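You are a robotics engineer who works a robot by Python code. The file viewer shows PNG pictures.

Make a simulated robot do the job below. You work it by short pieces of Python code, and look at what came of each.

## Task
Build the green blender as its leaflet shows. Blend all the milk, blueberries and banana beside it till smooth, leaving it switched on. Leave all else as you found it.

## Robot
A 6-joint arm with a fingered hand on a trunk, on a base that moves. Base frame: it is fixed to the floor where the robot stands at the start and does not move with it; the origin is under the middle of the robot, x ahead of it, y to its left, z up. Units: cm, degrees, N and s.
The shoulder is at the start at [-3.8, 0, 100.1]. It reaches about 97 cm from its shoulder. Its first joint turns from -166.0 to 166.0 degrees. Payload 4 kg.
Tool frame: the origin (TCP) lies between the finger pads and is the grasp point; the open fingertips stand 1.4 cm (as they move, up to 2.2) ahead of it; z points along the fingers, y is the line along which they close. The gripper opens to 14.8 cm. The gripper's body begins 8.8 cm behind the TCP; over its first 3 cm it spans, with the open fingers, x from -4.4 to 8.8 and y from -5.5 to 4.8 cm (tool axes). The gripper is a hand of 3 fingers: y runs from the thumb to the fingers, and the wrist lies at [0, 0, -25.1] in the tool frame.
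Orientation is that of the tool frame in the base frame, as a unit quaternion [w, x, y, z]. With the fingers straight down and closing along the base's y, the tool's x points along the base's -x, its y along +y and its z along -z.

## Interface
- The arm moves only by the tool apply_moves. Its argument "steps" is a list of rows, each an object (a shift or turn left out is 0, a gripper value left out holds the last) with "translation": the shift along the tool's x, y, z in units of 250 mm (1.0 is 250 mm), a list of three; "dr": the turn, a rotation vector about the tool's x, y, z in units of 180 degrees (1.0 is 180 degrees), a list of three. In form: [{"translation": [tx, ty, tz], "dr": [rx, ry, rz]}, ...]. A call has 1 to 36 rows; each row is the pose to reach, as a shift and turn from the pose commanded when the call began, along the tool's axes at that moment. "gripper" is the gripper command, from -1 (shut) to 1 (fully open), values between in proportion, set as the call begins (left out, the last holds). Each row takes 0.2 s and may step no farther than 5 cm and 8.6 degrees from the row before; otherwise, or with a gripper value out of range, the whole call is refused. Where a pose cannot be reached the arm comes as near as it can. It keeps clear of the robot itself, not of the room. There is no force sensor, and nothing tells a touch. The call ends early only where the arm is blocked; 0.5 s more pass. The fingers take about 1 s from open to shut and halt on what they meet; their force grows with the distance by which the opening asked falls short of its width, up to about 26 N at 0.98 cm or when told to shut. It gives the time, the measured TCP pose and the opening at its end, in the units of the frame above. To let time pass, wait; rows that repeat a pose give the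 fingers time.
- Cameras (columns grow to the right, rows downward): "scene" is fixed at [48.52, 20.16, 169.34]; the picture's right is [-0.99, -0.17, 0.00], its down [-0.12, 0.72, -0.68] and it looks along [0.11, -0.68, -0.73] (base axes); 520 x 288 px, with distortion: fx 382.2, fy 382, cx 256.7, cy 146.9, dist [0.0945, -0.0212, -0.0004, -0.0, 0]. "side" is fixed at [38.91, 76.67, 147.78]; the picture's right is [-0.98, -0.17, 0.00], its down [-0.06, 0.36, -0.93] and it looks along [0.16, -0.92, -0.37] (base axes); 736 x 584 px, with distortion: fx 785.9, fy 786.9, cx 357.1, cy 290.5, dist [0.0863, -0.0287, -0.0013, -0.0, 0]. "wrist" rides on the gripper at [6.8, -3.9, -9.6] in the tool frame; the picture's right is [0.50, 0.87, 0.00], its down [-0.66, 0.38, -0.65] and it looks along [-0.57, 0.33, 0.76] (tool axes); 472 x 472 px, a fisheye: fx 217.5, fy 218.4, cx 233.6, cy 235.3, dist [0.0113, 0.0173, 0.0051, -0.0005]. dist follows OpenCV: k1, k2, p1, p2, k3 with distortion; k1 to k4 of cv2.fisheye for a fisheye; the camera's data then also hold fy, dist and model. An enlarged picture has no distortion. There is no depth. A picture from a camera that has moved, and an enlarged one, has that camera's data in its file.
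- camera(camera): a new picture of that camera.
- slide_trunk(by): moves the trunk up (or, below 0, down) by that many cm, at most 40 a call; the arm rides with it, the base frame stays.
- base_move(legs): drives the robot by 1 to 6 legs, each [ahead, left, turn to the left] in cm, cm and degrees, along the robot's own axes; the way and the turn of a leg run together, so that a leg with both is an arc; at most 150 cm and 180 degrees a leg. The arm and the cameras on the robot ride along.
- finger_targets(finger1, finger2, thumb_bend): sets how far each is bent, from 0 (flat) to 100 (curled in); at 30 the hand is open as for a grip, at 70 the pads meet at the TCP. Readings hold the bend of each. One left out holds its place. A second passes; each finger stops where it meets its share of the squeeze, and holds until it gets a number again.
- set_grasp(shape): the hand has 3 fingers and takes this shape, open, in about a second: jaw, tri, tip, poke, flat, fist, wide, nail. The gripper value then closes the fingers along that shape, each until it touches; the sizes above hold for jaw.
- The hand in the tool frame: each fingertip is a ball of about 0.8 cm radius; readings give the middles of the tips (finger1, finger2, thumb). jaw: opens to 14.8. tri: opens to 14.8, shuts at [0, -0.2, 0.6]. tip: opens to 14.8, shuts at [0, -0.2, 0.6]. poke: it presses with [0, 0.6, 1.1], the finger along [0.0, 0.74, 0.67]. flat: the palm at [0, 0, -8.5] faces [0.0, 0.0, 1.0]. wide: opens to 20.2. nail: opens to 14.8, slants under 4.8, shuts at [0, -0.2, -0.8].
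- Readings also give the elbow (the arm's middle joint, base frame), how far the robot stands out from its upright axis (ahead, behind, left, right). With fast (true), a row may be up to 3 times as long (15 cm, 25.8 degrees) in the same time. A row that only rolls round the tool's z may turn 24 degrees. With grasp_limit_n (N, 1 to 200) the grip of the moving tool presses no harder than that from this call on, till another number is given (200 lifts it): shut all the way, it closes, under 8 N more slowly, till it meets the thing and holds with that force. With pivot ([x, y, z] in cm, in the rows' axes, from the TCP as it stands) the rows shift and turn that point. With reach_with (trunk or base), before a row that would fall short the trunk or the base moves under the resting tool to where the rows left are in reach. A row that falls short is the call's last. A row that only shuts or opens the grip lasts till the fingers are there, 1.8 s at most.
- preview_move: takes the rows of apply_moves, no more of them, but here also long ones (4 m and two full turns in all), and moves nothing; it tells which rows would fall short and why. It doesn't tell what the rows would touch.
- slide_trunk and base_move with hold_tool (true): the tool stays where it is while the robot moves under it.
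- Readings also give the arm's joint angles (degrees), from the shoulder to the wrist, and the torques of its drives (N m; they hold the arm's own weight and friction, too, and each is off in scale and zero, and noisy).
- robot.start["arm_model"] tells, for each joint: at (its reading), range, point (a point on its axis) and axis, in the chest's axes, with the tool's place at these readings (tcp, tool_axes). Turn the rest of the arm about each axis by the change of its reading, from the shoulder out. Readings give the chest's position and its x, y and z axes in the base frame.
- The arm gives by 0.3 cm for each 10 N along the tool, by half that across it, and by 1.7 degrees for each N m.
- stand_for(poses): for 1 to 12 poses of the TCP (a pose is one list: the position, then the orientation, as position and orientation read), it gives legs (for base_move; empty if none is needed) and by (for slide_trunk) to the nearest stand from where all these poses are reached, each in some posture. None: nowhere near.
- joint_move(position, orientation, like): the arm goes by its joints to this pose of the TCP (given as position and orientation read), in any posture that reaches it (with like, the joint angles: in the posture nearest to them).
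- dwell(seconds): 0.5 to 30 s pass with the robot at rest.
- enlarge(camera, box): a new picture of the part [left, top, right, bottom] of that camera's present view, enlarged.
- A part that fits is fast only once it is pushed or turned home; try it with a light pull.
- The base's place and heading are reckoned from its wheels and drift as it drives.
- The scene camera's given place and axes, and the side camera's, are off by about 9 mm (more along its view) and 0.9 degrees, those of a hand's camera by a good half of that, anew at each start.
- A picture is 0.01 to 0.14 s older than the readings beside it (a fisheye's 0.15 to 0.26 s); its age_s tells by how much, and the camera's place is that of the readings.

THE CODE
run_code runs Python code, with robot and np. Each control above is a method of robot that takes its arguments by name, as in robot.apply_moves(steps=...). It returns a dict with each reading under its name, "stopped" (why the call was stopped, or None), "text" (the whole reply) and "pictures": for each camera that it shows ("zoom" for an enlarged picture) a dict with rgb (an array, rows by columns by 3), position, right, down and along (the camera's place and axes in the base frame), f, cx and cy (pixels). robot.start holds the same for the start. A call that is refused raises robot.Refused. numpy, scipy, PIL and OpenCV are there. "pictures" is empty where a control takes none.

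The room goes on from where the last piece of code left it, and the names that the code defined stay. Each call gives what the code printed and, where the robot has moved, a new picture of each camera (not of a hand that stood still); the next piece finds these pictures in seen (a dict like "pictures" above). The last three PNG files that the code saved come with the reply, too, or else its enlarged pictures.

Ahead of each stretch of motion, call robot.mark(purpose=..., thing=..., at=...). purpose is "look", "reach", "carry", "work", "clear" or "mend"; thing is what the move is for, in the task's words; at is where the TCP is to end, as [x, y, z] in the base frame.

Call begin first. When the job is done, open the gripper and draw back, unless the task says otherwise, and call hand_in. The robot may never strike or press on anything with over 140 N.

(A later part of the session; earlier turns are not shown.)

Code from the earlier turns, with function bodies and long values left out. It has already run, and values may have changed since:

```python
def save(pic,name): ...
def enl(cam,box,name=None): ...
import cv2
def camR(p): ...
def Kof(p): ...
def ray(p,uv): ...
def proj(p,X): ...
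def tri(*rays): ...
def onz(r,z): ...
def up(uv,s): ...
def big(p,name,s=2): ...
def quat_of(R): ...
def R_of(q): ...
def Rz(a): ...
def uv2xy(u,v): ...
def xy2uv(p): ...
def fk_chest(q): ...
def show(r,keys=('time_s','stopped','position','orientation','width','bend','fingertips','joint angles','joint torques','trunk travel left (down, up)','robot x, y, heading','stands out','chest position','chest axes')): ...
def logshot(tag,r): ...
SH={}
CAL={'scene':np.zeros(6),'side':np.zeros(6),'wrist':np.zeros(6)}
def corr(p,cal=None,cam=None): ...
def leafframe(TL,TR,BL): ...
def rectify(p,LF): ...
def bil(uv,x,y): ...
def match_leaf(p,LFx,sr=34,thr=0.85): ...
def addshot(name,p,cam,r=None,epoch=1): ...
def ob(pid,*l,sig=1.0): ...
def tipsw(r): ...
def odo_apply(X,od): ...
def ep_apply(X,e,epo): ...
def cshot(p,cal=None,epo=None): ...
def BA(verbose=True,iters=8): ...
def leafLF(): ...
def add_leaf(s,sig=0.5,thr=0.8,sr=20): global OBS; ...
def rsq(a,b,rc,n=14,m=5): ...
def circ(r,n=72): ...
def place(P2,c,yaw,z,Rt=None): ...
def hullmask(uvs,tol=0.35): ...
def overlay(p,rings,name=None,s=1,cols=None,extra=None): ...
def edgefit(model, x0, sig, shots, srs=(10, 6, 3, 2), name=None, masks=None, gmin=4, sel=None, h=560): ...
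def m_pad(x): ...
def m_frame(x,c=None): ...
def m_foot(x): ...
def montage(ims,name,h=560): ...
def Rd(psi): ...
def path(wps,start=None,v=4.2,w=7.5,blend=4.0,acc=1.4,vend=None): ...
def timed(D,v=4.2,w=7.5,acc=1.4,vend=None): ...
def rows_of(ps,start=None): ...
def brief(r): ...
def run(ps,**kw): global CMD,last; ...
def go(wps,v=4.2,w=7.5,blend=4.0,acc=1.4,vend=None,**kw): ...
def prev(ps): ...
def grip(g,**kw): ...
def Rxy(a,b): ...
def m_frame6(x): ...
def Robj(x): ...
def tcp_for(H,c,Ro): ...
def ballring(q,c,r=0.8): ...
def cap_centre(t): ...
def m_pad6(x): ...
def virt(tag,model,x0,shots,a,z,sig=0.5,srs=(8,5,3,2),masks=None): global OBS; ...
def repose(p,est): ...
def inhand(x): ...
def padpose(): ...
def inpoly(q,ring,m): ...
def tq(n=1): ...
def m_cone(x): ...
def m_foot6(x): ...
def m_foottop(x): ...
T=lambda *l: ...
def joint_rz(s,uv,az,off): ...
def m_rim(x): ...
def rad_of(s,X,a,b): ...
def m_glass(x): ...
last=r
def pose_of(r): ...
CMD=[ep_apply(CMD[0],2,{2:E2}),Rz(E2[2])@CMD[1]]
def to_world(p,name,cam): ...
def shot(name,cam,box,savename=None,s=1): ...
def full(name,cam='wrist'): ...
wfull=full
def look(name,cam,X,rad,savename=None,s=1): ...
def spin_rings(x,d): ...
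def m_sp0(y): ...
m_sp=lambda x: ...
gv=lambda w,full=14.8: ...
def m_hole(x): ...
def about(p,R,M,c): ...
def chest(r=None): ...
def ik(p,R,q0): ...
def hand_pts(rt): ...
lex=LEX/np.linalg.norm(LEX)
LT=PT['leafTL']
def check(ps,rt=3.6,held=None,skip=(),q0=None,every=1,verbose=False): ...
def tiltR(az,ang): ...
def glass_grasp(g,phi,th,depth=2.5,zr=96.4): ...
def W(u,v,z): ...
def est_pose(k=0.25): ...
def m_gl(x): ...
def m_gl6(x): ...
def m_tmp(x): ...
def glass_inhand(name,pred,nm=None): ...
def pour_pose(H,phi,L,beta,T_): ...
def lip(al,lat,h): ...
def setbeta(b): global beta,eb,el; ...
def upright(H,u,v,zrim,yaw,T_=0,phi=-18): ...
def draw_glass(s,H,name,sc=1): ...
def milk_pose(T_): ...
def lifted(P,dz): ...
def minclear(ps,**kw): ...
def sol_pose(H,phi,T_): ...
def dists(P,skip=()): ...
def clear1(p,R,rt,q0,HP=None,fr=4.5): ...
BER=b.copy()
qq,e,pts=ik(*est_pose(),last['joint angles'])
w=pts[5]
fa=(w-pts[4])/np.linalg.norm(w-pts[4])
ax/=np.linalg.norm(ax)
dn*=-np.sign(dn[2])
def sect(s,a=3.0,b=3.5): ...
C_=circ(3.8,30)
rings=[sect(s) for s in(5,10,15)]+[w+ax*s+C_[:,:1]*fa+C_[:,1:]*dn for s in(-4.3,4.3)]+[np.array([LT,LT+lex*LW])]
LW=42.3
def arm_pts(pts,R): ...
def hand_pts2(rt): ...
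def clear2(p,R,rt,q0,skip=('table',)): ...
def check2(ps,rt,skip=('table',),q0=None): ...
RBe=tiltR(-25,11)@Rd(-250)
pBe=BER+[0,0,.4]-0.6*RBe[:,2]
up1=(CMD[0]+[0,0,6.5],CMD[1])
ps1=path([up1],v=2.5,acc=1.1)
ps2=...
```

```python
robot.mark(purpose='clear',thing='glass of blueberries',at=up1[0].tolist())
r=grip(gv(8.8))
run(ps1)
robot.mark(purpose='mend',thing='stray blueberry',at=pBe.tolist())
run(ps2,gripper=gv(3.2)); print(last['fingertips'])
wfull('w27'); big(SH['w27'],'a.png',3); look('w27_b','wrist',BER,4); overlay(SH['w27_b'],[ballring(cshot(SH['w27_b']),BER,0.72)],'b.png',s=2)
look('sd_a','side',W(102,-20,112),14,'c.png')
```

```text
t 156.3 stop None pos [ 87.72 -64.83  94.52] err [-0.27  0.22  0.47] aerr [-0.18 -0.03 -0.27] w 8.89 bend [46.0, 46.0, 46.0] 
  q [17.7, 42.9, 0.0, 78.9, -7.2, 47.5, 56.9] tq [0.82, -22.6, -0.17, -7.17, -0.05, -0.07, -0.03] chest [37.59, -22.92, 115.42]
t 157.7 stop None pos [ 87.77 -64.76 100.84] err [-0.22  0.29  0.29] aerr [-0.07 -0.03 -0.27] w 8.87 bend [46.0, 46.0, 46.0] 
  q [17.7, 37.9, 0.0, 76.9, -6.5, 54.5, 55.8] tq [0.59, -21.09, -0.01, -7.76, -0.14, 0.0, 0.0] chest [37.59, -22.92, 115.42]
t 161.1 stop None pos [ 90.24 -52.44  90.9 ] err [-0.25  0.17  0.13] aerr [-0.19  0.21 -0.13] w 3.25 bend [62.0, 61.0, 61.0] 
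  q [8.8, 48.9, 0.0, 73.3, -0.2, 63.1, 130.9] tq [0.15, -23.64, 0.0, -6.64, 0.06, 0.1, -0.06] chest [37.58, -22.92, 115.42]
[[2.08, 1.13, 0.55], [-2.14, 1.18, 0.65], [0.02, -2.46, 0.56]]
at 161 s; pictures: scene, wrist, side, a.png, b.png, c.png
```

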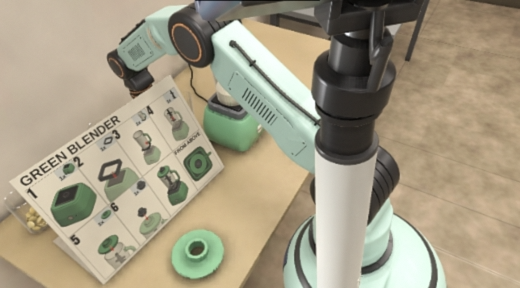

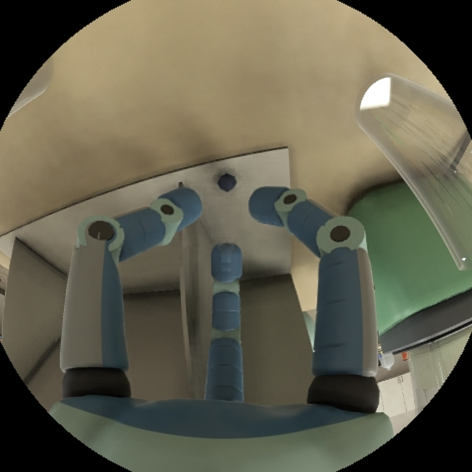

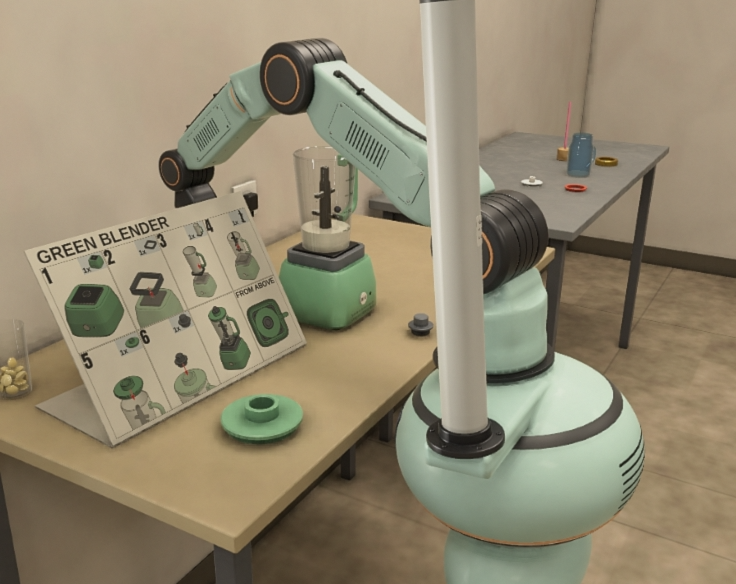

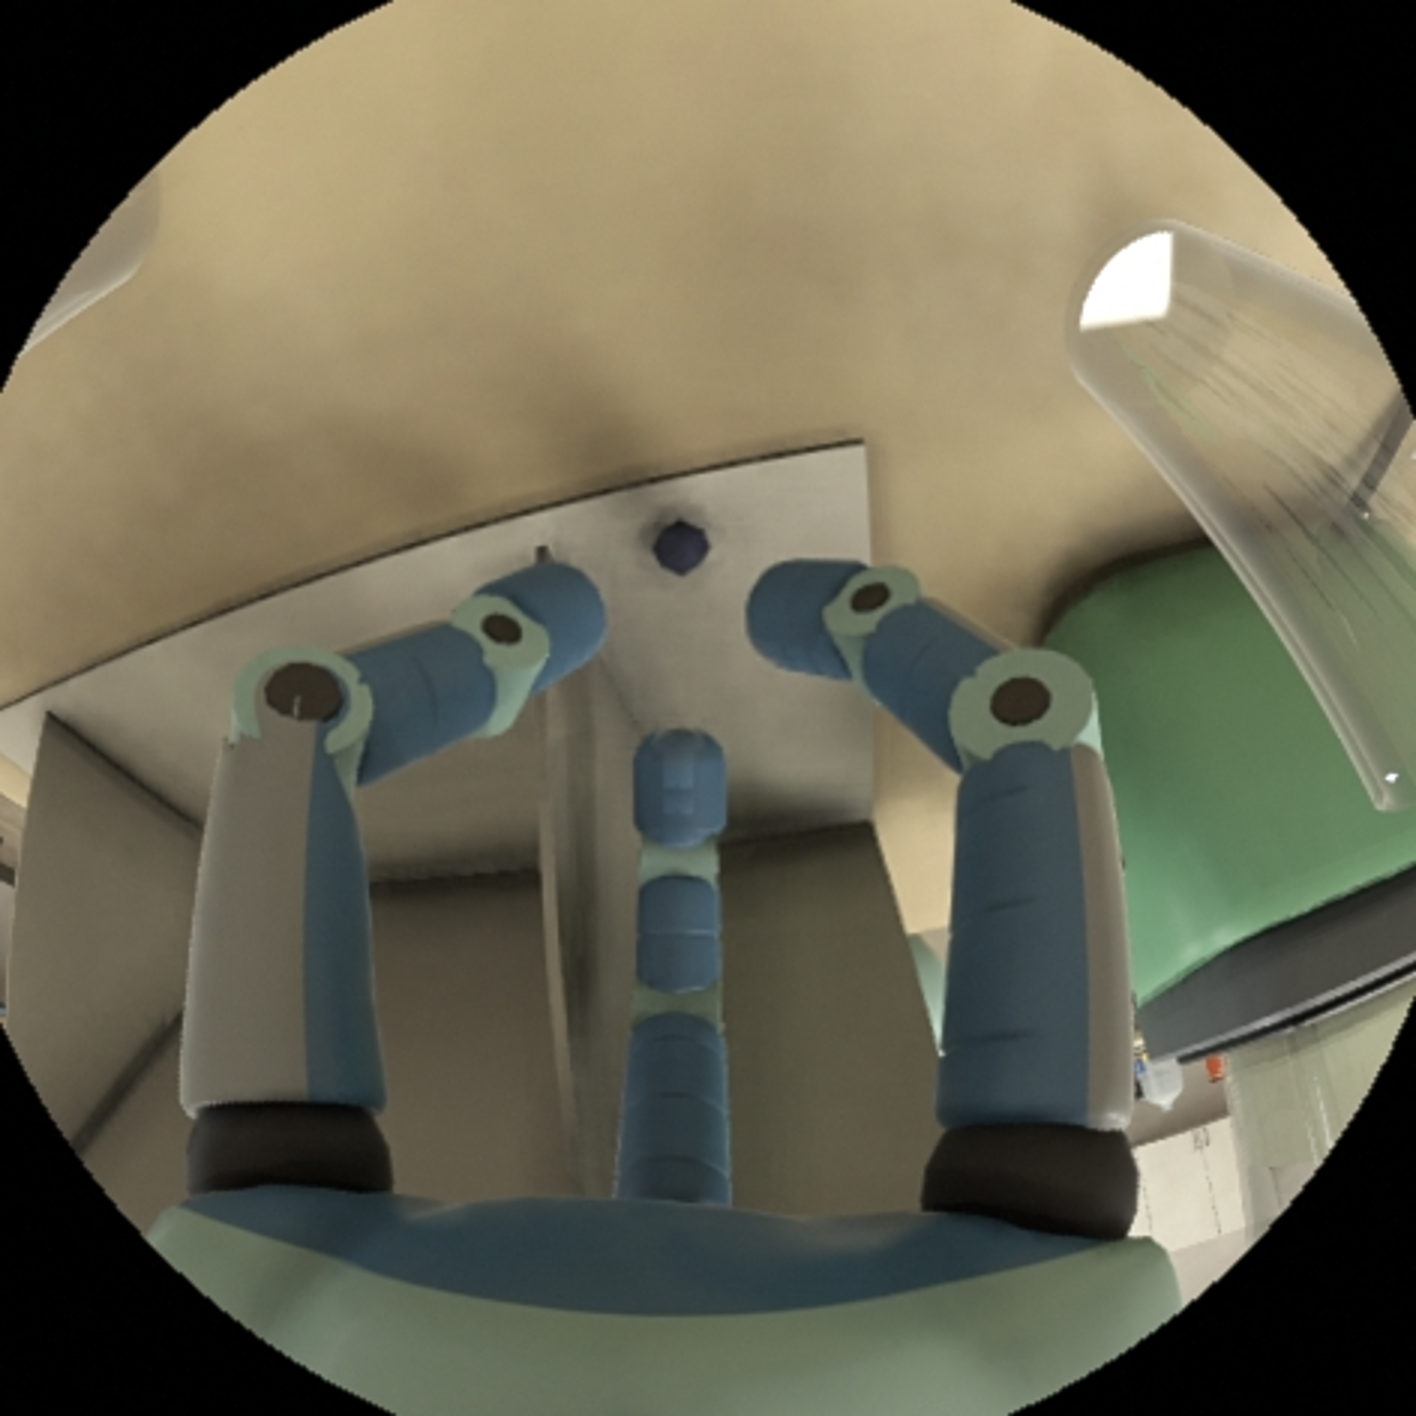

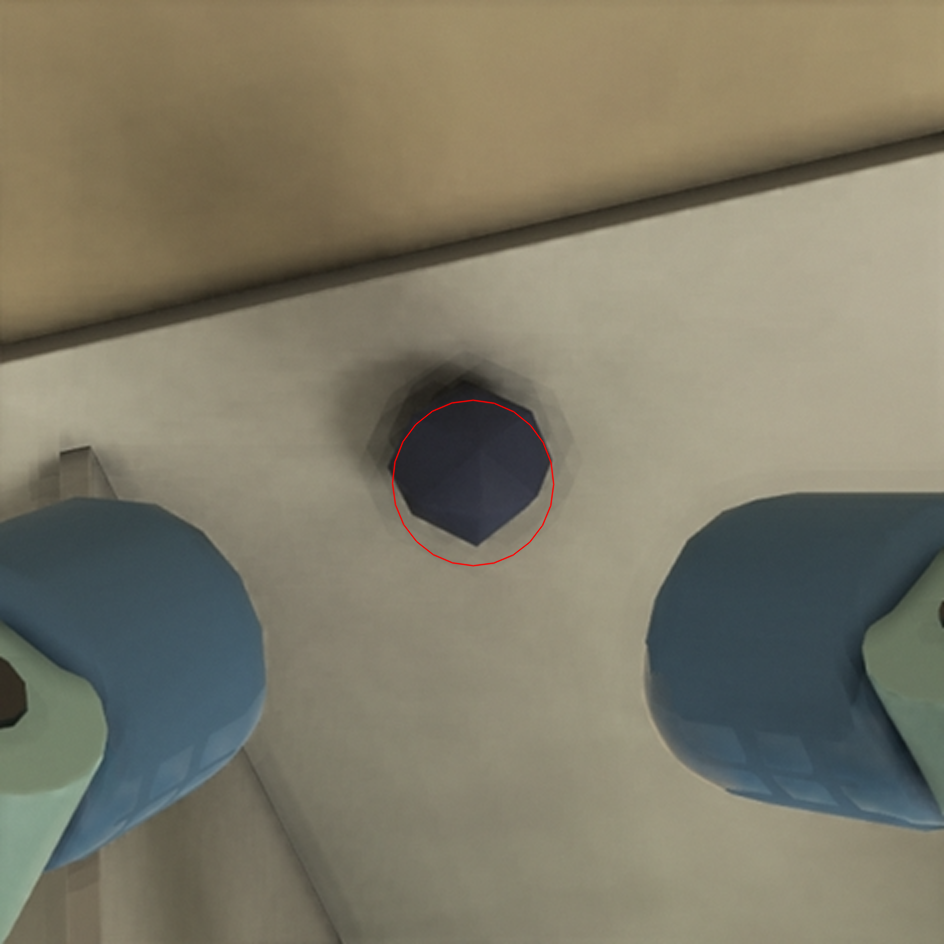

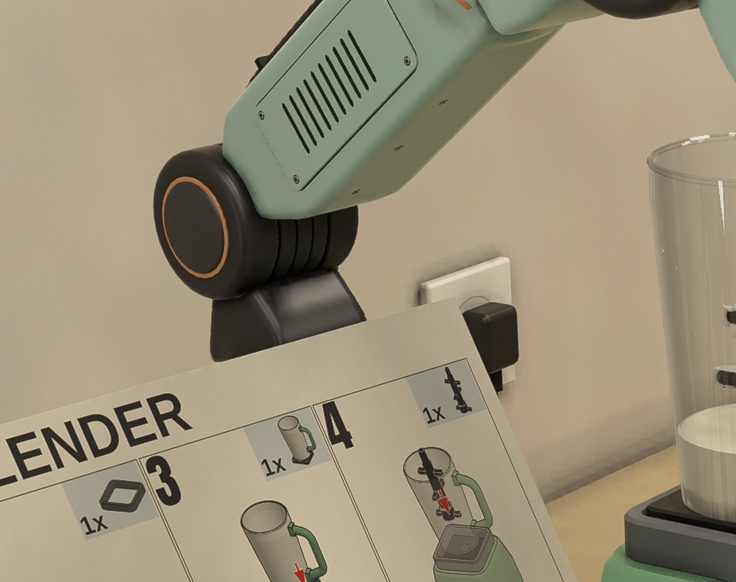

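```python
bt=T(('w26_b',up((602,617),2)),('w27_b',up((470,462),2))); print('berry',bt)
pcn=T(('w26_b',up((863,785),2)),('w27',up((863,444),3))); print('plate corner',pcn)
gc=T(('w26_b',up((390,350),2)),('w27_b',up((76,451),2))); print('gusset foot',gc)
zpl=(pcn[0][2]+gc[0][2])/2; print(zpl)
for z in (85.5,85.6,85.7): print(onz(ray(cshot(SH['w27_b']),up((470,462),2)),z))
```

```text
berry (array([ 89.53, -52.03,  85.27]), np.float64(0.05337280667692712))
plate corner (array([ 88.75, -57.2 ,  84.5 ]), np.float64(0.040958738542898485))
gusset foot (array([ 91.53, -48.73,  84.24]), np.float64(0.037246090770131544))
84.36961284062552
[ 89.68 -52.2   85.5 ]
[ 89.74 -52.25  85.6 ]
[ 89.8 -52.3  85.7]
at 161 s; pictures: none, as the robot has not moved
```

```python
BER=onz(ray(cshot(SH['w27_b']),up((470,462),2)),85.4); zt=RBe[:,2]
pBe=BER-zt*(0.6+0.6); print(pBe); check2([(pBe,RBe)],2.4)
tq0=tq()
go([(pBe-zt*1.5,RBe),(pBe,RBe)],v=1.2,acc=0.5,blend=0.7,vend=(0.4,0.8)); print(tq()-tq0,last['fingertips'])
look('w28_b','wrist',BER,4,'a.png',2); look('sd_a','side',W(102,-20,111),10,'c.png')
bt=T(('w28_b',(236,236)),('w27_b',up((470,462),2)))
```

```text
[ 89.82 -52.25  86.58]
1 {'h_gusset': (0.7, 0), 'a_leaf': (1.0, 0)} [  9.  53.   0.  74.   0.  59. 131.] [  9.  53.   0.  74.   0.  59. 131.]
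t 162.6 stop None pos [ 89.41 -52.35  87.19] err [-0.41 -0.1   0.61] aerr [-0.11 -0.11  0.1 ] w 3.31 bend [62.0, 61.0, 61.0] 
  q [9.0, 51.4, 0.0, 75.5, 0.0, 58.2, 130.6] tq [1.67, -19.51, 0.05, -3.91, -0.28, 0.34, -0.08] chest [37.57, -22.89, 115.43]
[ 1.52  4.13  0.05  2.73 -0.34  0.24 -0.02] [[2.08, 1.13, 0.55], [-2.14, 1.18, 0.65], [0.08, -2.25, 0.46]]
at 163 s; pictures: scene, wrist, side, a.png, c.png
```

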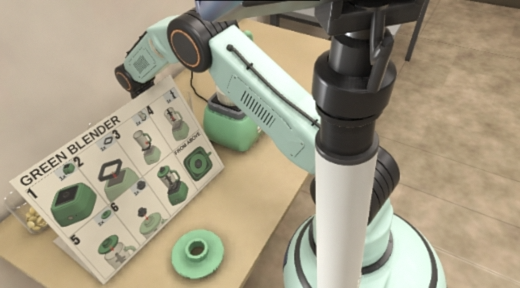

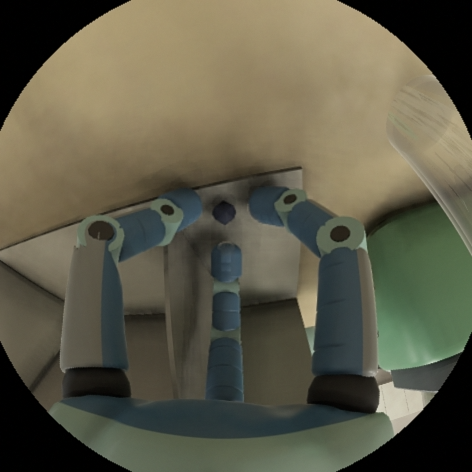

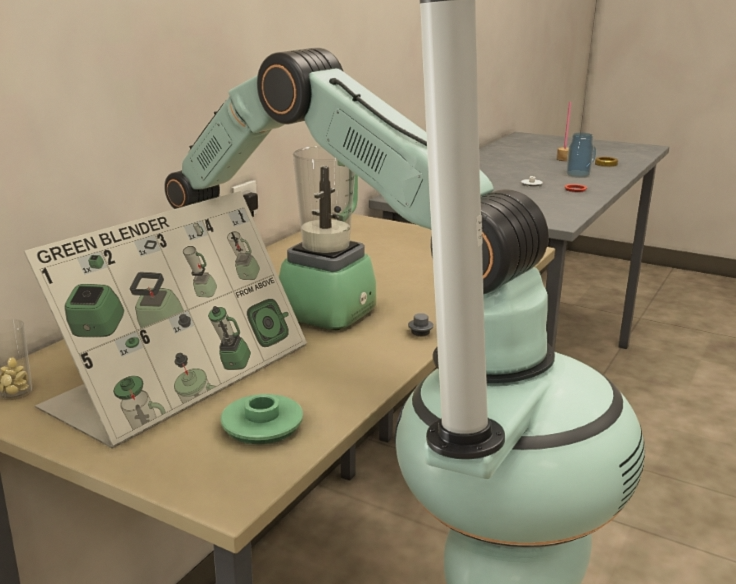

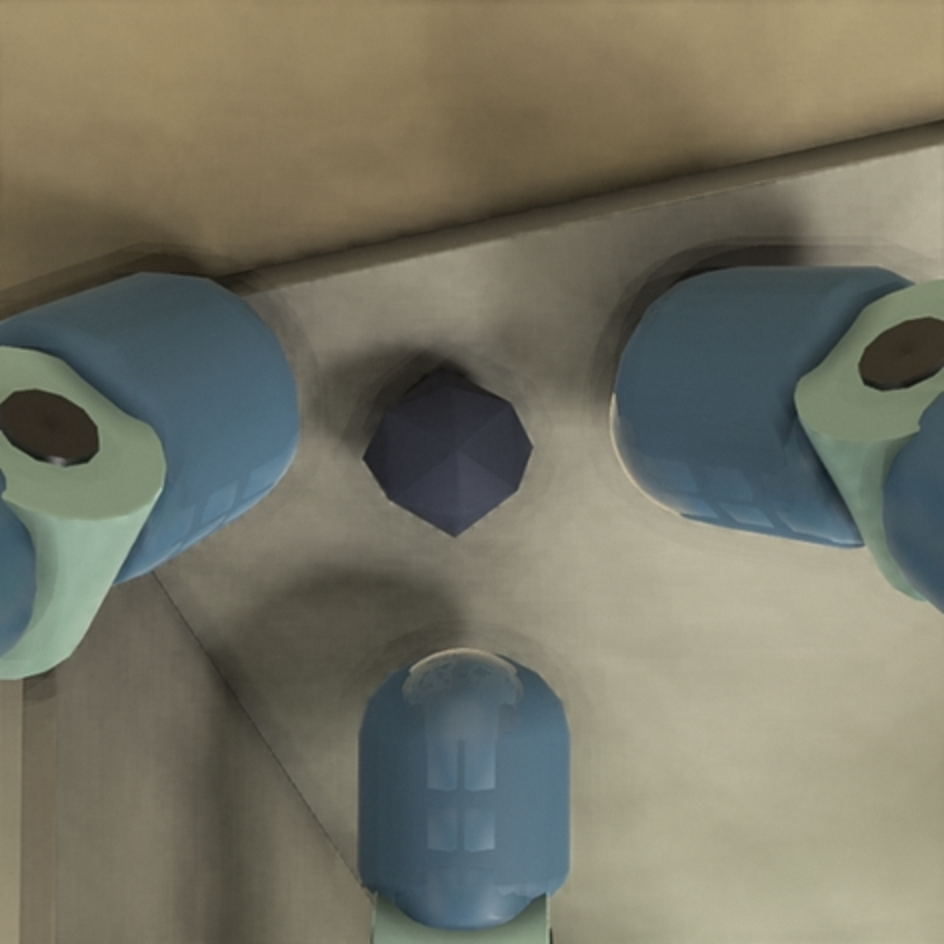

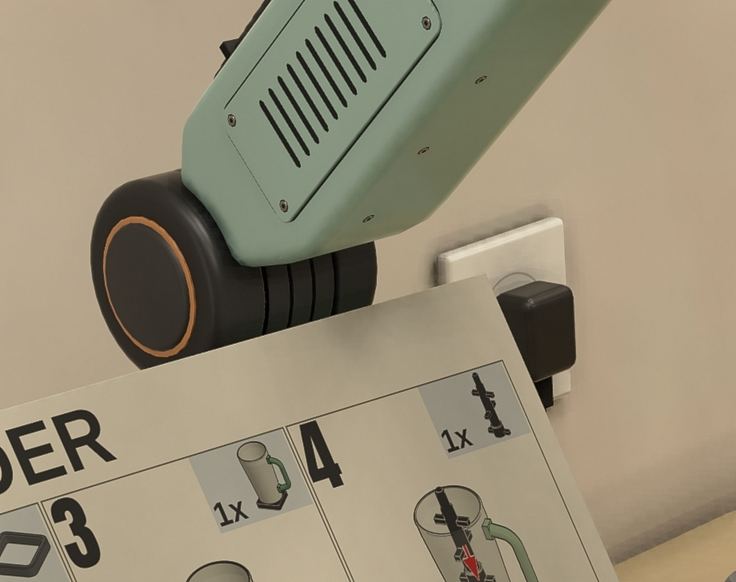

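```python
import inspect
robot.mark(purpose='mend',thing='stray blueberry',at=[89.86,-52.27,86.83])
p1=CMD[0]-CMD[1][:,2]*0.25
r=run([(p1,CMD[1])])
r=grip(-1,grasp_limit_n=5)
print(r['fingertips'],r['bend'],r['joint torques'])
look('wb1','wrist',[89.62,-52.14,85.4],5,'a.png')
```

```text
t 163.2 stop None pos [ 89.43 -52.36  87.24] err [-0.43 -0.09  0.42] aerr [-0.05 -0.02  0.1 ] w 3.21 bend [62.0, 61.0, 61.0] 
  q [8.9, 51.4, 0.0, 75.4, 0.0, 58.4, 130.6] tq [0.24, -20.95, 0.01, -5.85, -0.18, 0.17, -0.02] chest [37.57, -22.91, 115.42]
t 165.1 stop None pos [ 89.42 -52.34  87.21] err [-0.44 -0.07  0.39] aerr [-0.25  0.12 -0.04] w 0.0 bend [68.0, 70.0, 70.0] 
  q [8.9, 51.5, 0.0, 75.2, -0.2, 58.5, 130.8] tq [0.44, -21.96, -0.16, -5.89, 0.05, 0.02, -0.06] chest [37.57, -22.91, 115.42]
[[0.78, 0.59, 0.72], [-0.46, 0.2, 0.85], [0.03, -0.89, 0.72]] [68.0, 70.0, 70.0] [0.44, -21.96, -0.16, -5.89, 0.05, 0.02, -0.06]
at 166 s; pictures: scene, wrist, side, a.png
```

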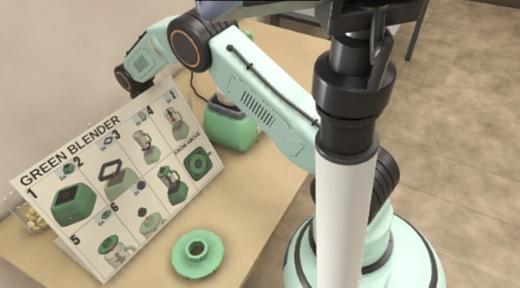

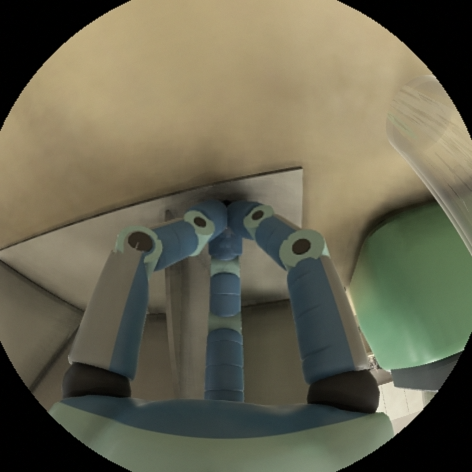

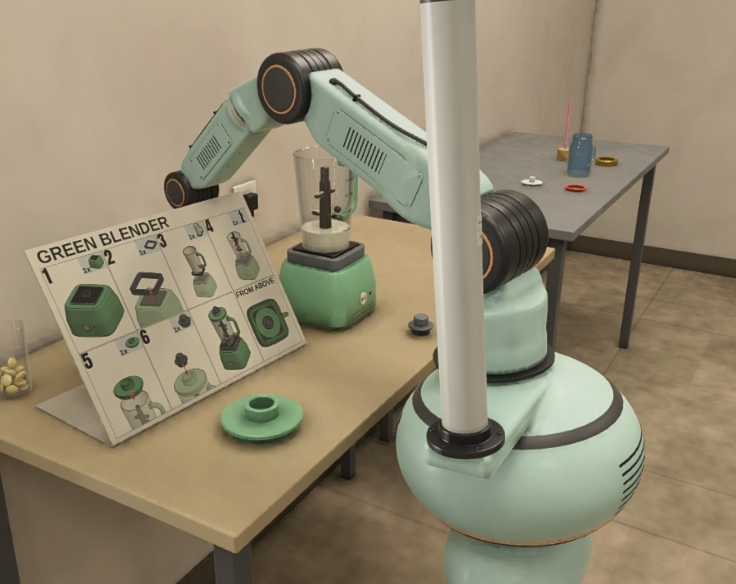

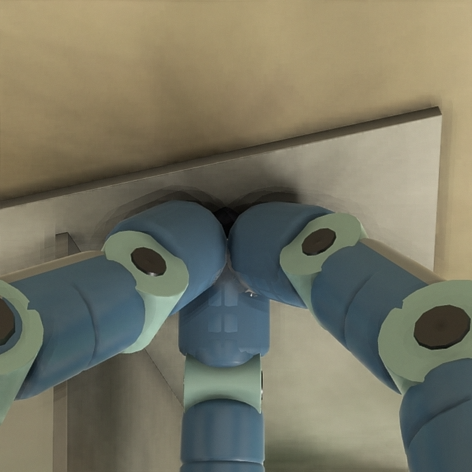

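```python
shot('s_lf','side',[130,110,300,280],'b.png')
shot('c_lf','scene',[90,20,220,130],'c.png')
look('wb1z','wrist',[89.62,-52.14,85.6],2,'a.png')
print(clear2(CMD[0],CMD[1],1.0,np.array(last['joint angles']),()))
print([k for k in SH if k.startswith('w')][-25:])
```

```text
(array([  8.85,  52.42,   0.  ,  73.7 ,   0.08,  59.13, 130.64]), np.float64(1.3500311979441904e-13), {'h_leaf': np.float64(5.3268300594441405), 'h_wall': np.float64(10.665982281529248), 'h_table': np.float64(0.14946077138836822), 'h_jug': np.float64(13.334055082603287), 'h_spindle': np.float64(16.790464657179125), 'h_handle': np.float64(22.802713055278794), 'h_base': np.float64(6.3005748274999), 'h_blue': np.float64(4.426987133207753), 'h_milk': np.float64(7.730994849677822), 'h_banana': np.float64(29.181476003718736), 'h_gusset': np.float64(1.0272020023810322), 'a_leaf': np.float64(1.196352408959487), 'a_wall': np.float64(14.073393415272204), 'a_table': np.float64(18.884678665450775), 'a_jug': np.float64(11.23315001913967), 'a_spindle': np.float64(16.482516273743908), 'a_handle': np.float64(22.019829012643207), 'a_base': np.float64(11.632132742214033), 'a_blue': np.float64(9.951849542648164), 'a_milk': np.float64(10.314541686244423), 'a_banana': np.float64(31.42658032264646), 'a_gusset': np.float64(6.169861256090184)})
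['w13', 'w14', 'w15', 'w15_m', 'w16', 'w16_m', 'w17', 'w18', 'w18f', 'w19', 'w20', 'w21', 'w21_m', 'w22', 'w23', 'w23f', 'w24', 'w25', 'w26', 'w26_b', 'w27', 'w27_b', 'w28_b', 'wb1', 'wb1z']
at 170 s; pictures: b.png, c.png, a.png
```

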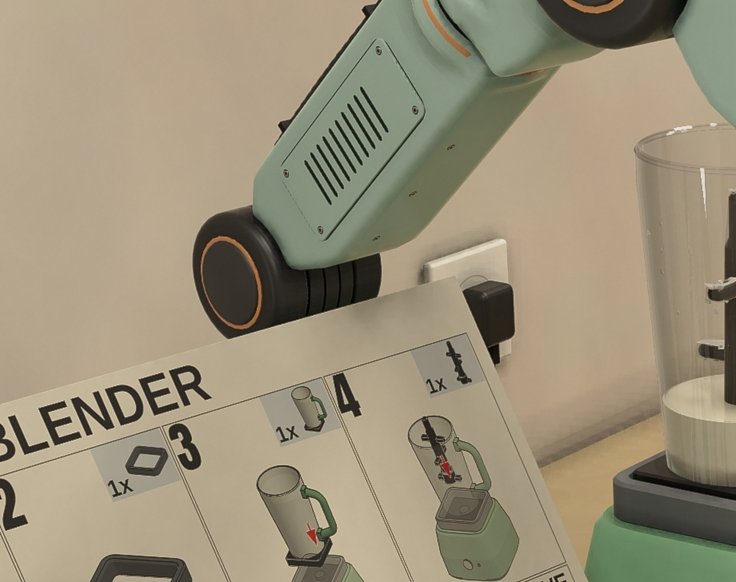

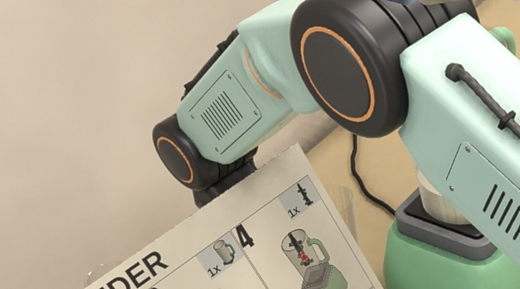

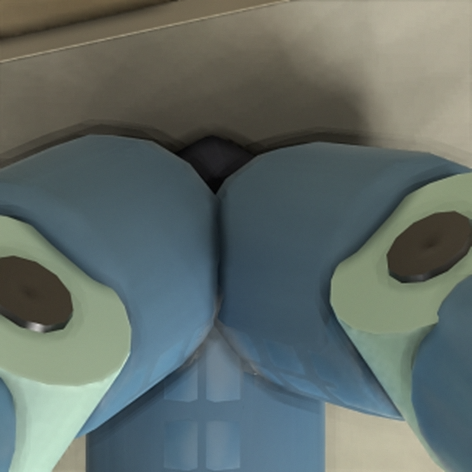

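```python
for n in ['w26','w26_b','w27','w27_b','w28_b','wb1','wb1z']:
    s=SH[n]; print(n,{k:(np.round(v,2) if k!='rgb' else v.shape) for k,v in s.items() if k in('rgb','position','along','f','cx','cy')})
from PIL import Image
ims=[SH[n]['rgb'] for n in ['w26_b','w27_b','w28_b']]
Image.fromarray(np.hstack(ims)).save('a.png')
ims=[SH[n]['rgb'] for n in ['w26','w27']]+[seen['wrist']['rgb']]
Image.fromarray(np.hstack(ims)).save('b.png')
```

```text
w26 {'position': array([ 94.63, -59.74, 103.17]), 'along': array([-0.57, -0.44, -0.7 ]), 'f': np.float64(217.5), 'cx': np.float64(233.6), 'cy': np.float64(235.3), 'rgb': (472, 472, 3)}
w26_b {'position': array([ 94.63, -59.74, 103.17]), 'along': array([-0.57, -0.44, -0.7 ]), 'f': np.float64(267.0), 'cx': np.float64(572.5), 'cy': np.float64(572.5), 'rgb': (472, 472, 3)}
w27 {'position': array([ 97.89, -58.34,  98.82]), 'along': array([-0.62,  0.48, -0.62]), 'f': np.float64(217.5), 'cx': np.float64(233.6), 'cy': np.float64(235.3), 'rgb': (472, 472, 3)}
w27_b {'position': array([ 97.89, -58.34,  98.82]), 'along': array([-0.62,  0.48, -0.62]), 'f': np.float64(884.2), 'cx': np.float64(261.8), 'cy': np.float64(449.1), 'rgb': (472, 472, 3)}
w28_b {'position': array([ 97.3 , -57.92,  94.62]), 'along': array([-0.62,  0.48, -0.62]), 'f': np.float64(736.3), 'cx': np.float64(255.7), 'cy': np.float64(302.0), 'rgb': (472, 472, 3)}
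wb1 {'position': array([ 97.34, -57.78,  94.95]), 'along': array([-0.62,  0.48, -0.62]), 'f': np.float64(578.6), 'cx': np.float64(244.3), 'cy': np.float64(300.3), 'rgb': (472, 472, 3)}
wb1z {'position': array([ 97.35, -57.78,  94.95]), 'along': array([-0.62,  0.48, -0.62]), 'f': np.float64(1513.4), 'cx': np.float64(261.6), 'cy': np.float64(385.0), 'rgb': (472, 472, 3)}
at 170 s; pictures: a.png, b.png
```

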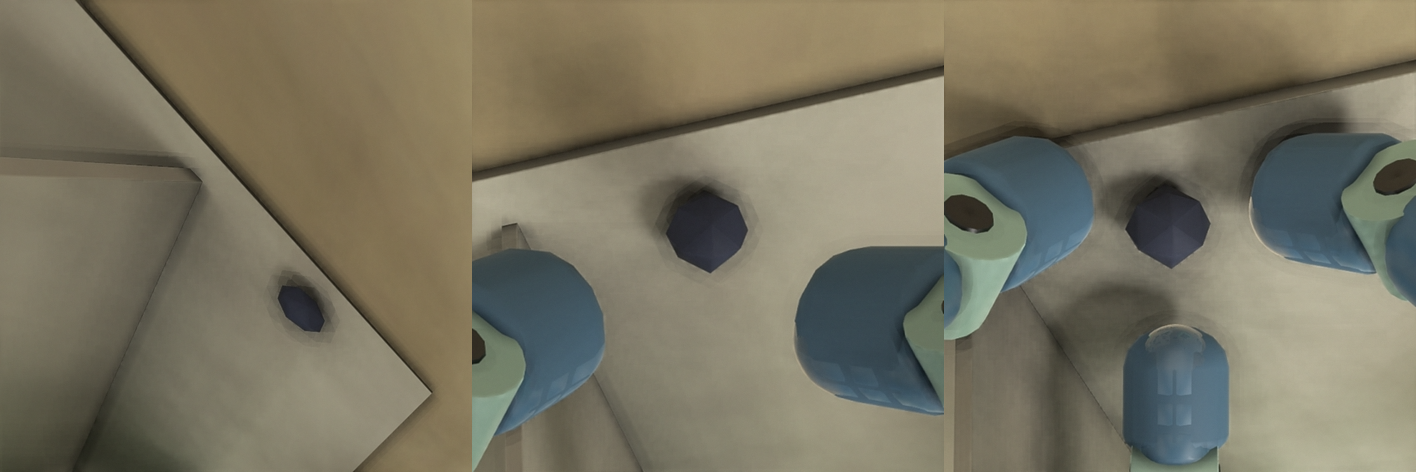

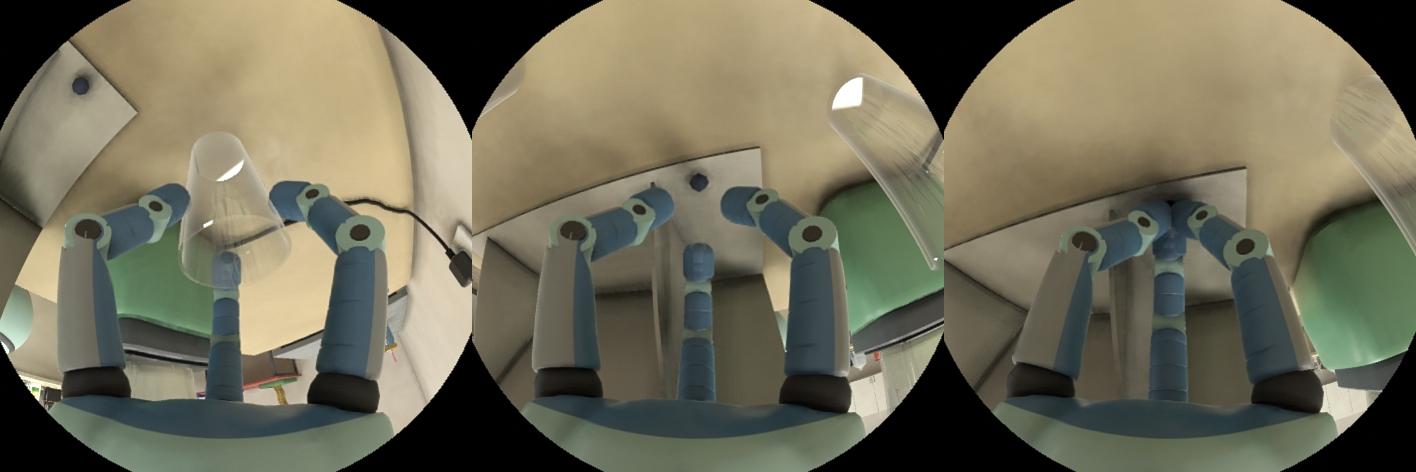

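```python
print(T(('w26_b',(431,393)),('wb1',(441,107))))
print(T(('w26_b',(431,393)),('w27',(760.5-472,148))))
print('gus',T(('w26_b',(201,182)),('w27_b',(45,225)),('wb1',(69,233))))
print('ber',T(('w26_b',(301.5,308)),('w27_b',(235,230))),T(('w26_b',(301.5,308)),('w28_b',(224.5,225))),T(('w27_b',(235,230)),('w28_b',(224.5,225))))
B0=np.array([89.62,-52.14,85.4])
print(proj(cshot(SH['wb1z']),B0[None]))
pe,Re=est_pose()
tips=np.array(last['fingertips'])@Re.T+pe
print(tips, proj(cshot(SH['wb1z']),tips))
print(CAL if 'CAL' in globals() else None)
```

```text
(array([ 88.49, -57.07,  83.87]), np.float64(0.005575656176881582))
(array([ 88.77, -57.25,  84.67]), np.float64(0.06693693014952153))
gus (array([ 91.62, -48.97,  84.6 ]), np.float64(0.24452335045905368))
ber (array([ 89.56, -52.07,  85.31]), np.float64(0.04863662218814896)) (array([ 89.34, -51.67,  84.56]), np.float64(0.011948839279734632)) (array([ 89.03, -51.55,  84.27]), np.float64(0.12137825382763716))
[[237.57 220.48]]
[[ 89.34 -53.17  86.19]
 [ 89.27 -51.86  86.17]
 [ 90.47 -51.95  86.09]] [[359.24 248.72]
 [241.93 321.14]
 [156.56 237.22]]
{'scene': array([-0.37,  1.06, -0.78, -0.22,  0.36,  0.11]), 'side': array([ 0.57,  0.57,  0.53, -0.23, -0.06, -0.86]), 'wrist': array([ 0.35, -0.51,  0.62,  0.25, -0.18,  0.23])}
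at 170 s; pictures: none, as the robot has not moved
```

```python
robot.mark(purpose='mend',thing='stray blueberry',at=[89.86,-52.27,86.83])
r=grip(gv(3.3))
print(r['fingertips'],r['bend'],r['joint torques'])
look('wb2','wrist',[89.62,-52.14,85.4],4,'a.png')
full('wb2f');
```

```text
t 171.5 stop None pos [ 89.42 -52.37  87.24] err [-0.44 -0.1   0.42] aerr [-0.15  0.06 -0.05] w 3.69 bend [61.0, 61.0, 59.0] 
  q [8.9, 51.4, 0.0, 75.3, -0.1, 58.5, 130.7] tq [0.09, -22.28, -0.03, -5.73, 0.19, 0.02, -0.08] chest [37.57, -22.92, 115.42]
[[2.13, 1.25, 0.61], [-2.11, 1.24, 0.61], [-0.02, -2.56, 0.48]] [61.0, 61.0, 59.0] [0.09, -22.28, -0.03, -5.73, 0.19, 0.02, -0.08]
at 171 s; pictures: scene, wrist, side, a.png
```

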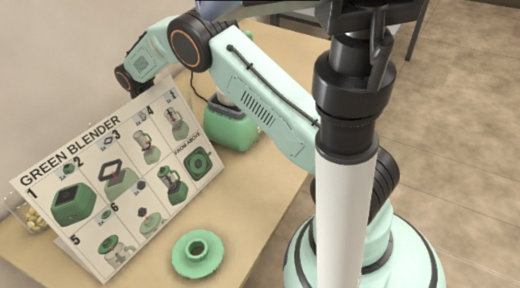

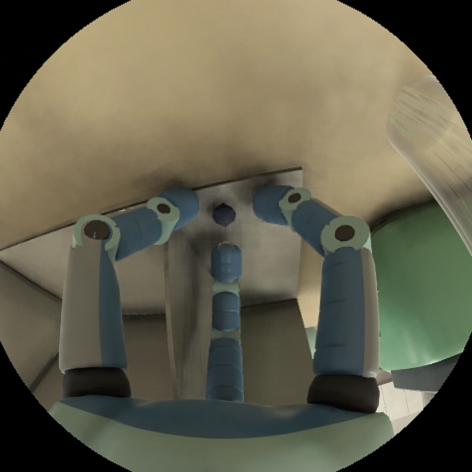

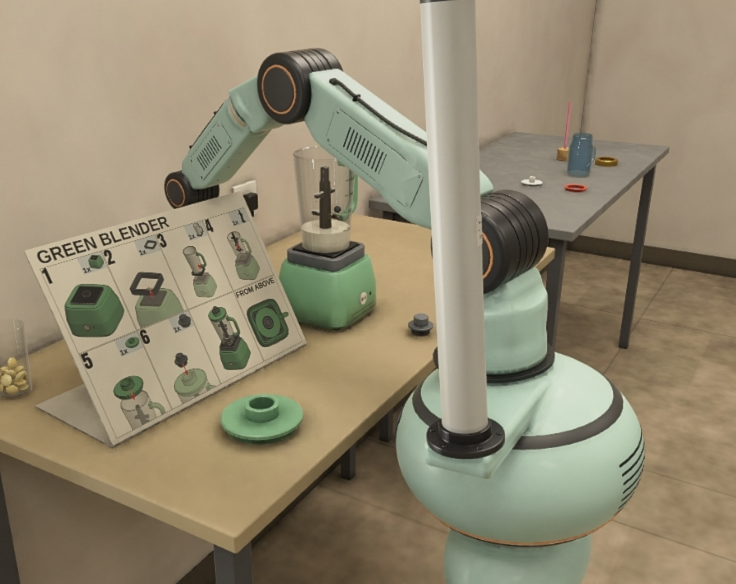

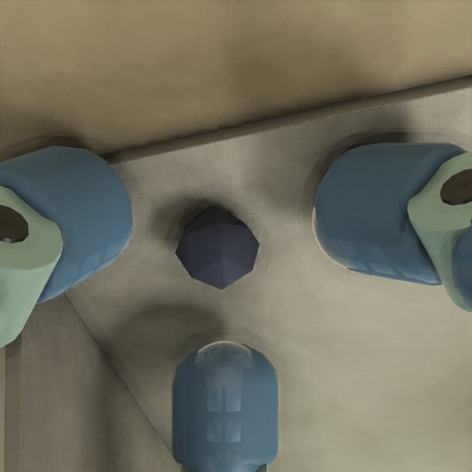

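```python
def berfit(n,c,rad):
    im=SH[n]['rgb'].astype(float); y,x=np.mgrid[:472,:472]
    m=(np.hypot(x-c[0],y-c[1])<rad)&(im[...,2]>im[...,1]+1.5)&(im.sum(2)<260)
    import scipy.ndimage as nd
    m=nd.binary_fill_holes(nd.binary_closing(m,iterations=2)); l,k=nd.label(m); m=l==l[int(c[1]),int(c[0])]
    return np.array([x[m].mean(),y[m].mean()]),np.sqrt(m.sum()/np.pi),x[m].min(),x[m].max(),y[m].min(),y[m].max()
for n,c in (('w27_b',(235,230)),('w28_b',(224,225)),('wb2',(217,247))):
    s=SH[n]; b=berfit(n,c,55); print(n,b,s['f'],s['cx'],s['cy'],(b[0]-[s['cx'],s['cy']])/s['f'],b[1]/s['f'],(b[3]-b[2])/s['f'])
def warp_to(a,b):
    A,B=SH[a],SH[b]; k=B['f']/A['f']; M=np.array([[k,0,B['cx']-k*A['cx']],[0,k,B['cy']-k*A['cy']]]); return cv2.warpAffine(A['rgb'],M,(472,472),flags=cv2.INTER_CUBIC)
a=warp_to('w28_b','wb2'); b=SH['wb2']['rgb']; c=warp_to('wb1z','wb2')
g=lambda i: cv2.cvtColor(i,cv2.COLOR_RGB2GRAY)
ana=np.dstack([g(a),g(b),g(b)]); ana2=np.dstack([g(c),g(b),g(b)])
montage([np.clip(ana*1.5,0,255).astype('uint8'),np.clip(ana2*1.5,0,255).astype('uint8')],'a.png',h=760)
look('wb2z','wrist',[89.55,-52.14,85.4],1.3,'b.png')
im=SH['wb2z']['rgb']; Image.fromarray(np.clip(im*2.5,0,255).astype('uint8')).save('b.png')
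```

```text
w27_b (array([235.22, 231.57]), np.float64(36.257686494577335), np.int64(196), np.int64(273), np.int64(196), np.int64(271)) 884.2 261.8 449.1 [-0.03 -0.25] 0.041006205037974815 0.08708437005202442
w28_b (array([224.46, 227.38]), np.float64(36.54624854109086), np.int64(183), np.int64(264), np.int64(192), np.int64(267)) 736.3 255.7 302.0 [-0.04 -0.1 ] 0.049634997339523104 0.11000950699443163
wb2 (array([218.03, 251.4 ]), np.float64(35.97565839874641), np.int64(177), np.int64(257), np.int64(213), np.int64(288)) 740.3 249.9 317.3 [-0.04 -0.09] 0.04859605349013429 0.10806429825746319
at 171 s; pictures: a.png, b.png
```

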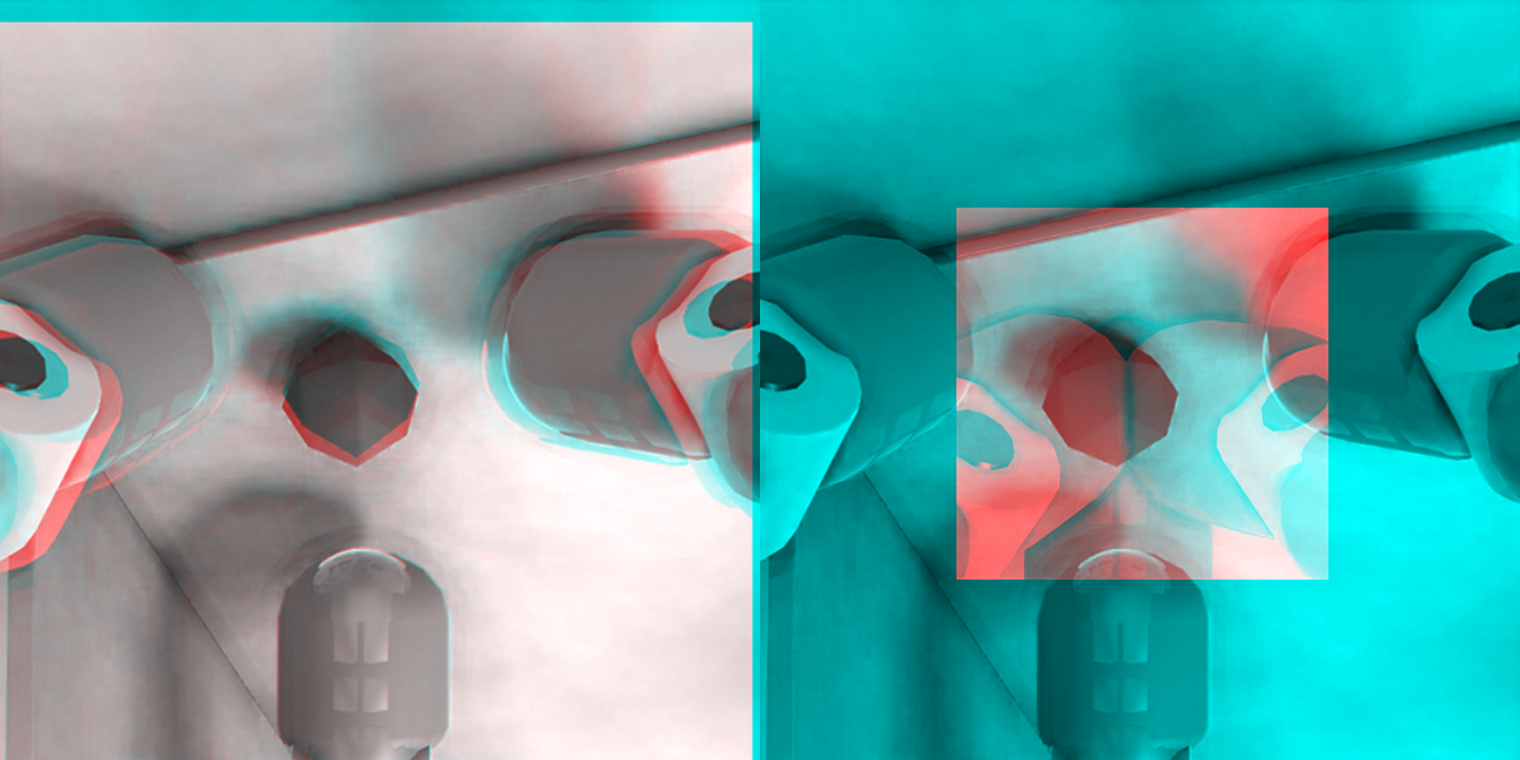

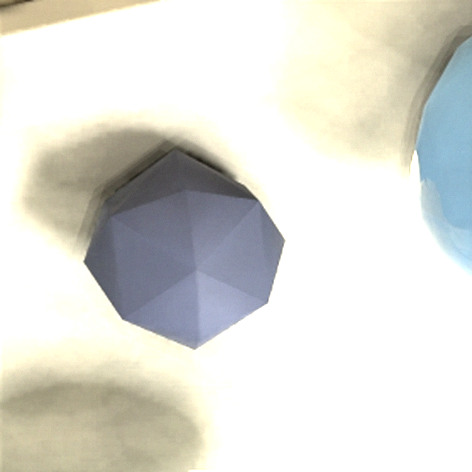

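```python
robot.mark(purpose='mend',thing='stray blueberry',at=[90.0,-52.35,87.9])
r=run([(CMD[0]+CMD[1][:,2]*0.12,CMD[1])]*2,gripper=gv(1.05))
print(r['fingertips'],r['bend'])
look('wb3','wrist',[89.55,-52.14,85.4],2.5)
p0=CMD[0].copy(); z=CMD[1][:,2]
r=run([(p0-z*d,CMD[1]) for d in (0.3,0.6,0.9,1.3)])
look('wb4','wrist',[89.55,-52.14,85.9],2.5)
montage([SH['wb3']['rgb'],SH['wb4']['rgb']],'a.png',h=600)
```

```text
t 172.4 stop None pos [ 89.54 -52.22  86.89] err [-0.3   0.04  0.18] aerr [-0.15  0.06 -0.05] w 1.39 bend [69.0, 69.0, 66.0] 
  q [8.9, 51.7, 0.0, 75.1, -0.1, 58.4, 130.8] tq [0.38, -22.78, -0.07, -6.66, -0.06, 0.15, -0.01] chest [37.58, -22.92, 115.41]
[[1.06, 0.5, 0.38], [-1.01, 0.49, 0.52], [0.05, -1.16, 0.39]] [69.0, 69.0, 66.0]
t 174.2 stop None pos [ 89.88 -52.26  88.23] err [-0.19  0.11  0.25] aerr [-0.25  0.12 -0.04] w 0.97 bend [67.0, 67.0, 67.0] 
  q [8.9, 50.9, 0.0, 74.3, -0.2, 60.0, 130.8] tq [0.18, -23.05, -0.09, -6.79, 0.0, 0.25, -0.04] chest [37.58, -22.92, 115.42]
at 174 s; pictures: scene, wrist, side, a.png
```

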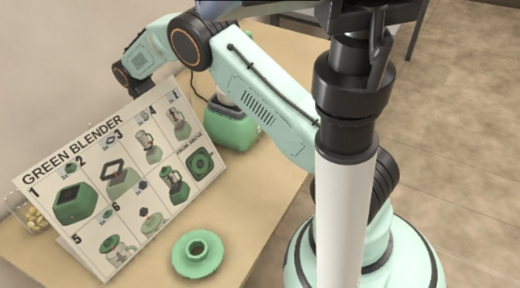

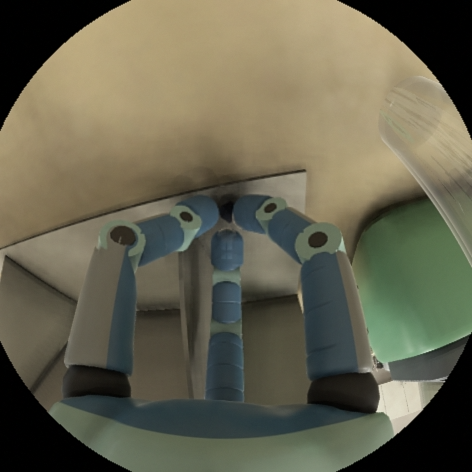

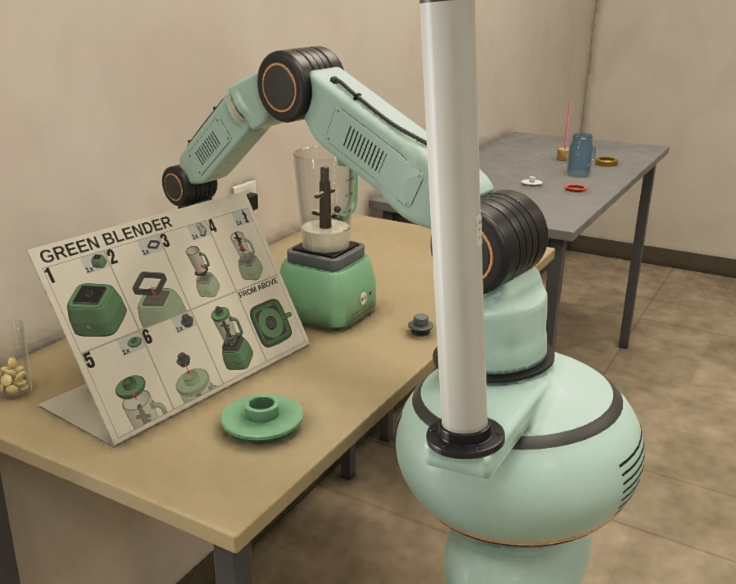

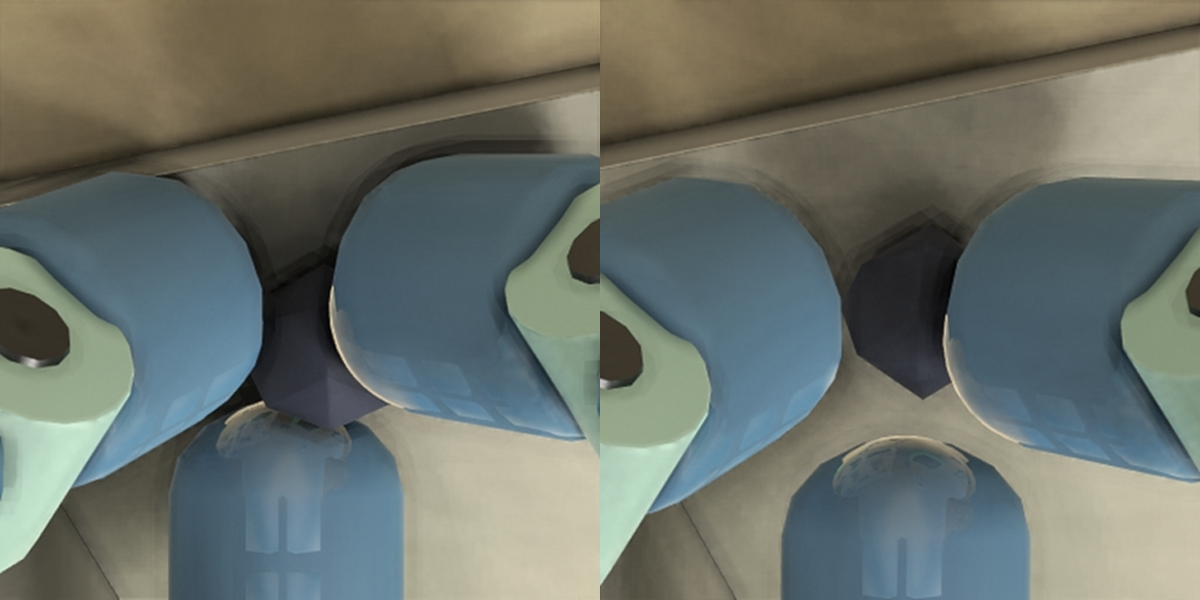

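```python
full('wb4f'); 
look('wb4c','wrist',[89.3,-53,85.0],6)
full('s_now','side'); full('c_now','scene')
shot('s_lf2','side',[130,110,300,280]); shot('c_lf2','scene',[90,20,220,130])
def ana(a,b): return np.dstack([g(a),g(b),g(b)])
montage([ana(SH['s_lf']['rgb'],SH['s_lf2']['rgb']),ana(SH['c_lf']['rgb'],SH['c_lf2']['rgb'])],'a.png',h=480)
montage([SH['wb1']['rgb'],SH['wb4c']['rgb']],'b.png',h=708)
print([k for k in SH if SH[k]['cam']!='wrist'][-30:])
```

```text
['sc0', 'side_hand', 'sd_h2', 'sc_h2', 'sd_g', 'sc_g', 'sd_f2', 'sc_f2', 'sd_jugtop', 'sc_jugtop', 'sd_t', 't1', 'sd_sp', 'sc_sp', 'sd_ban', 'sc_ban', 'sc_blue', 'sc_milk', 'sdx', 'sd_h12', 'sd_p', 'scx', 'sd_a', 'sc_a', 's_lf', 'c_lf', 's_now', 'c_now', 's_lf2', 'c_lf2']
at 174 s; pictures: a.png, b.png
```

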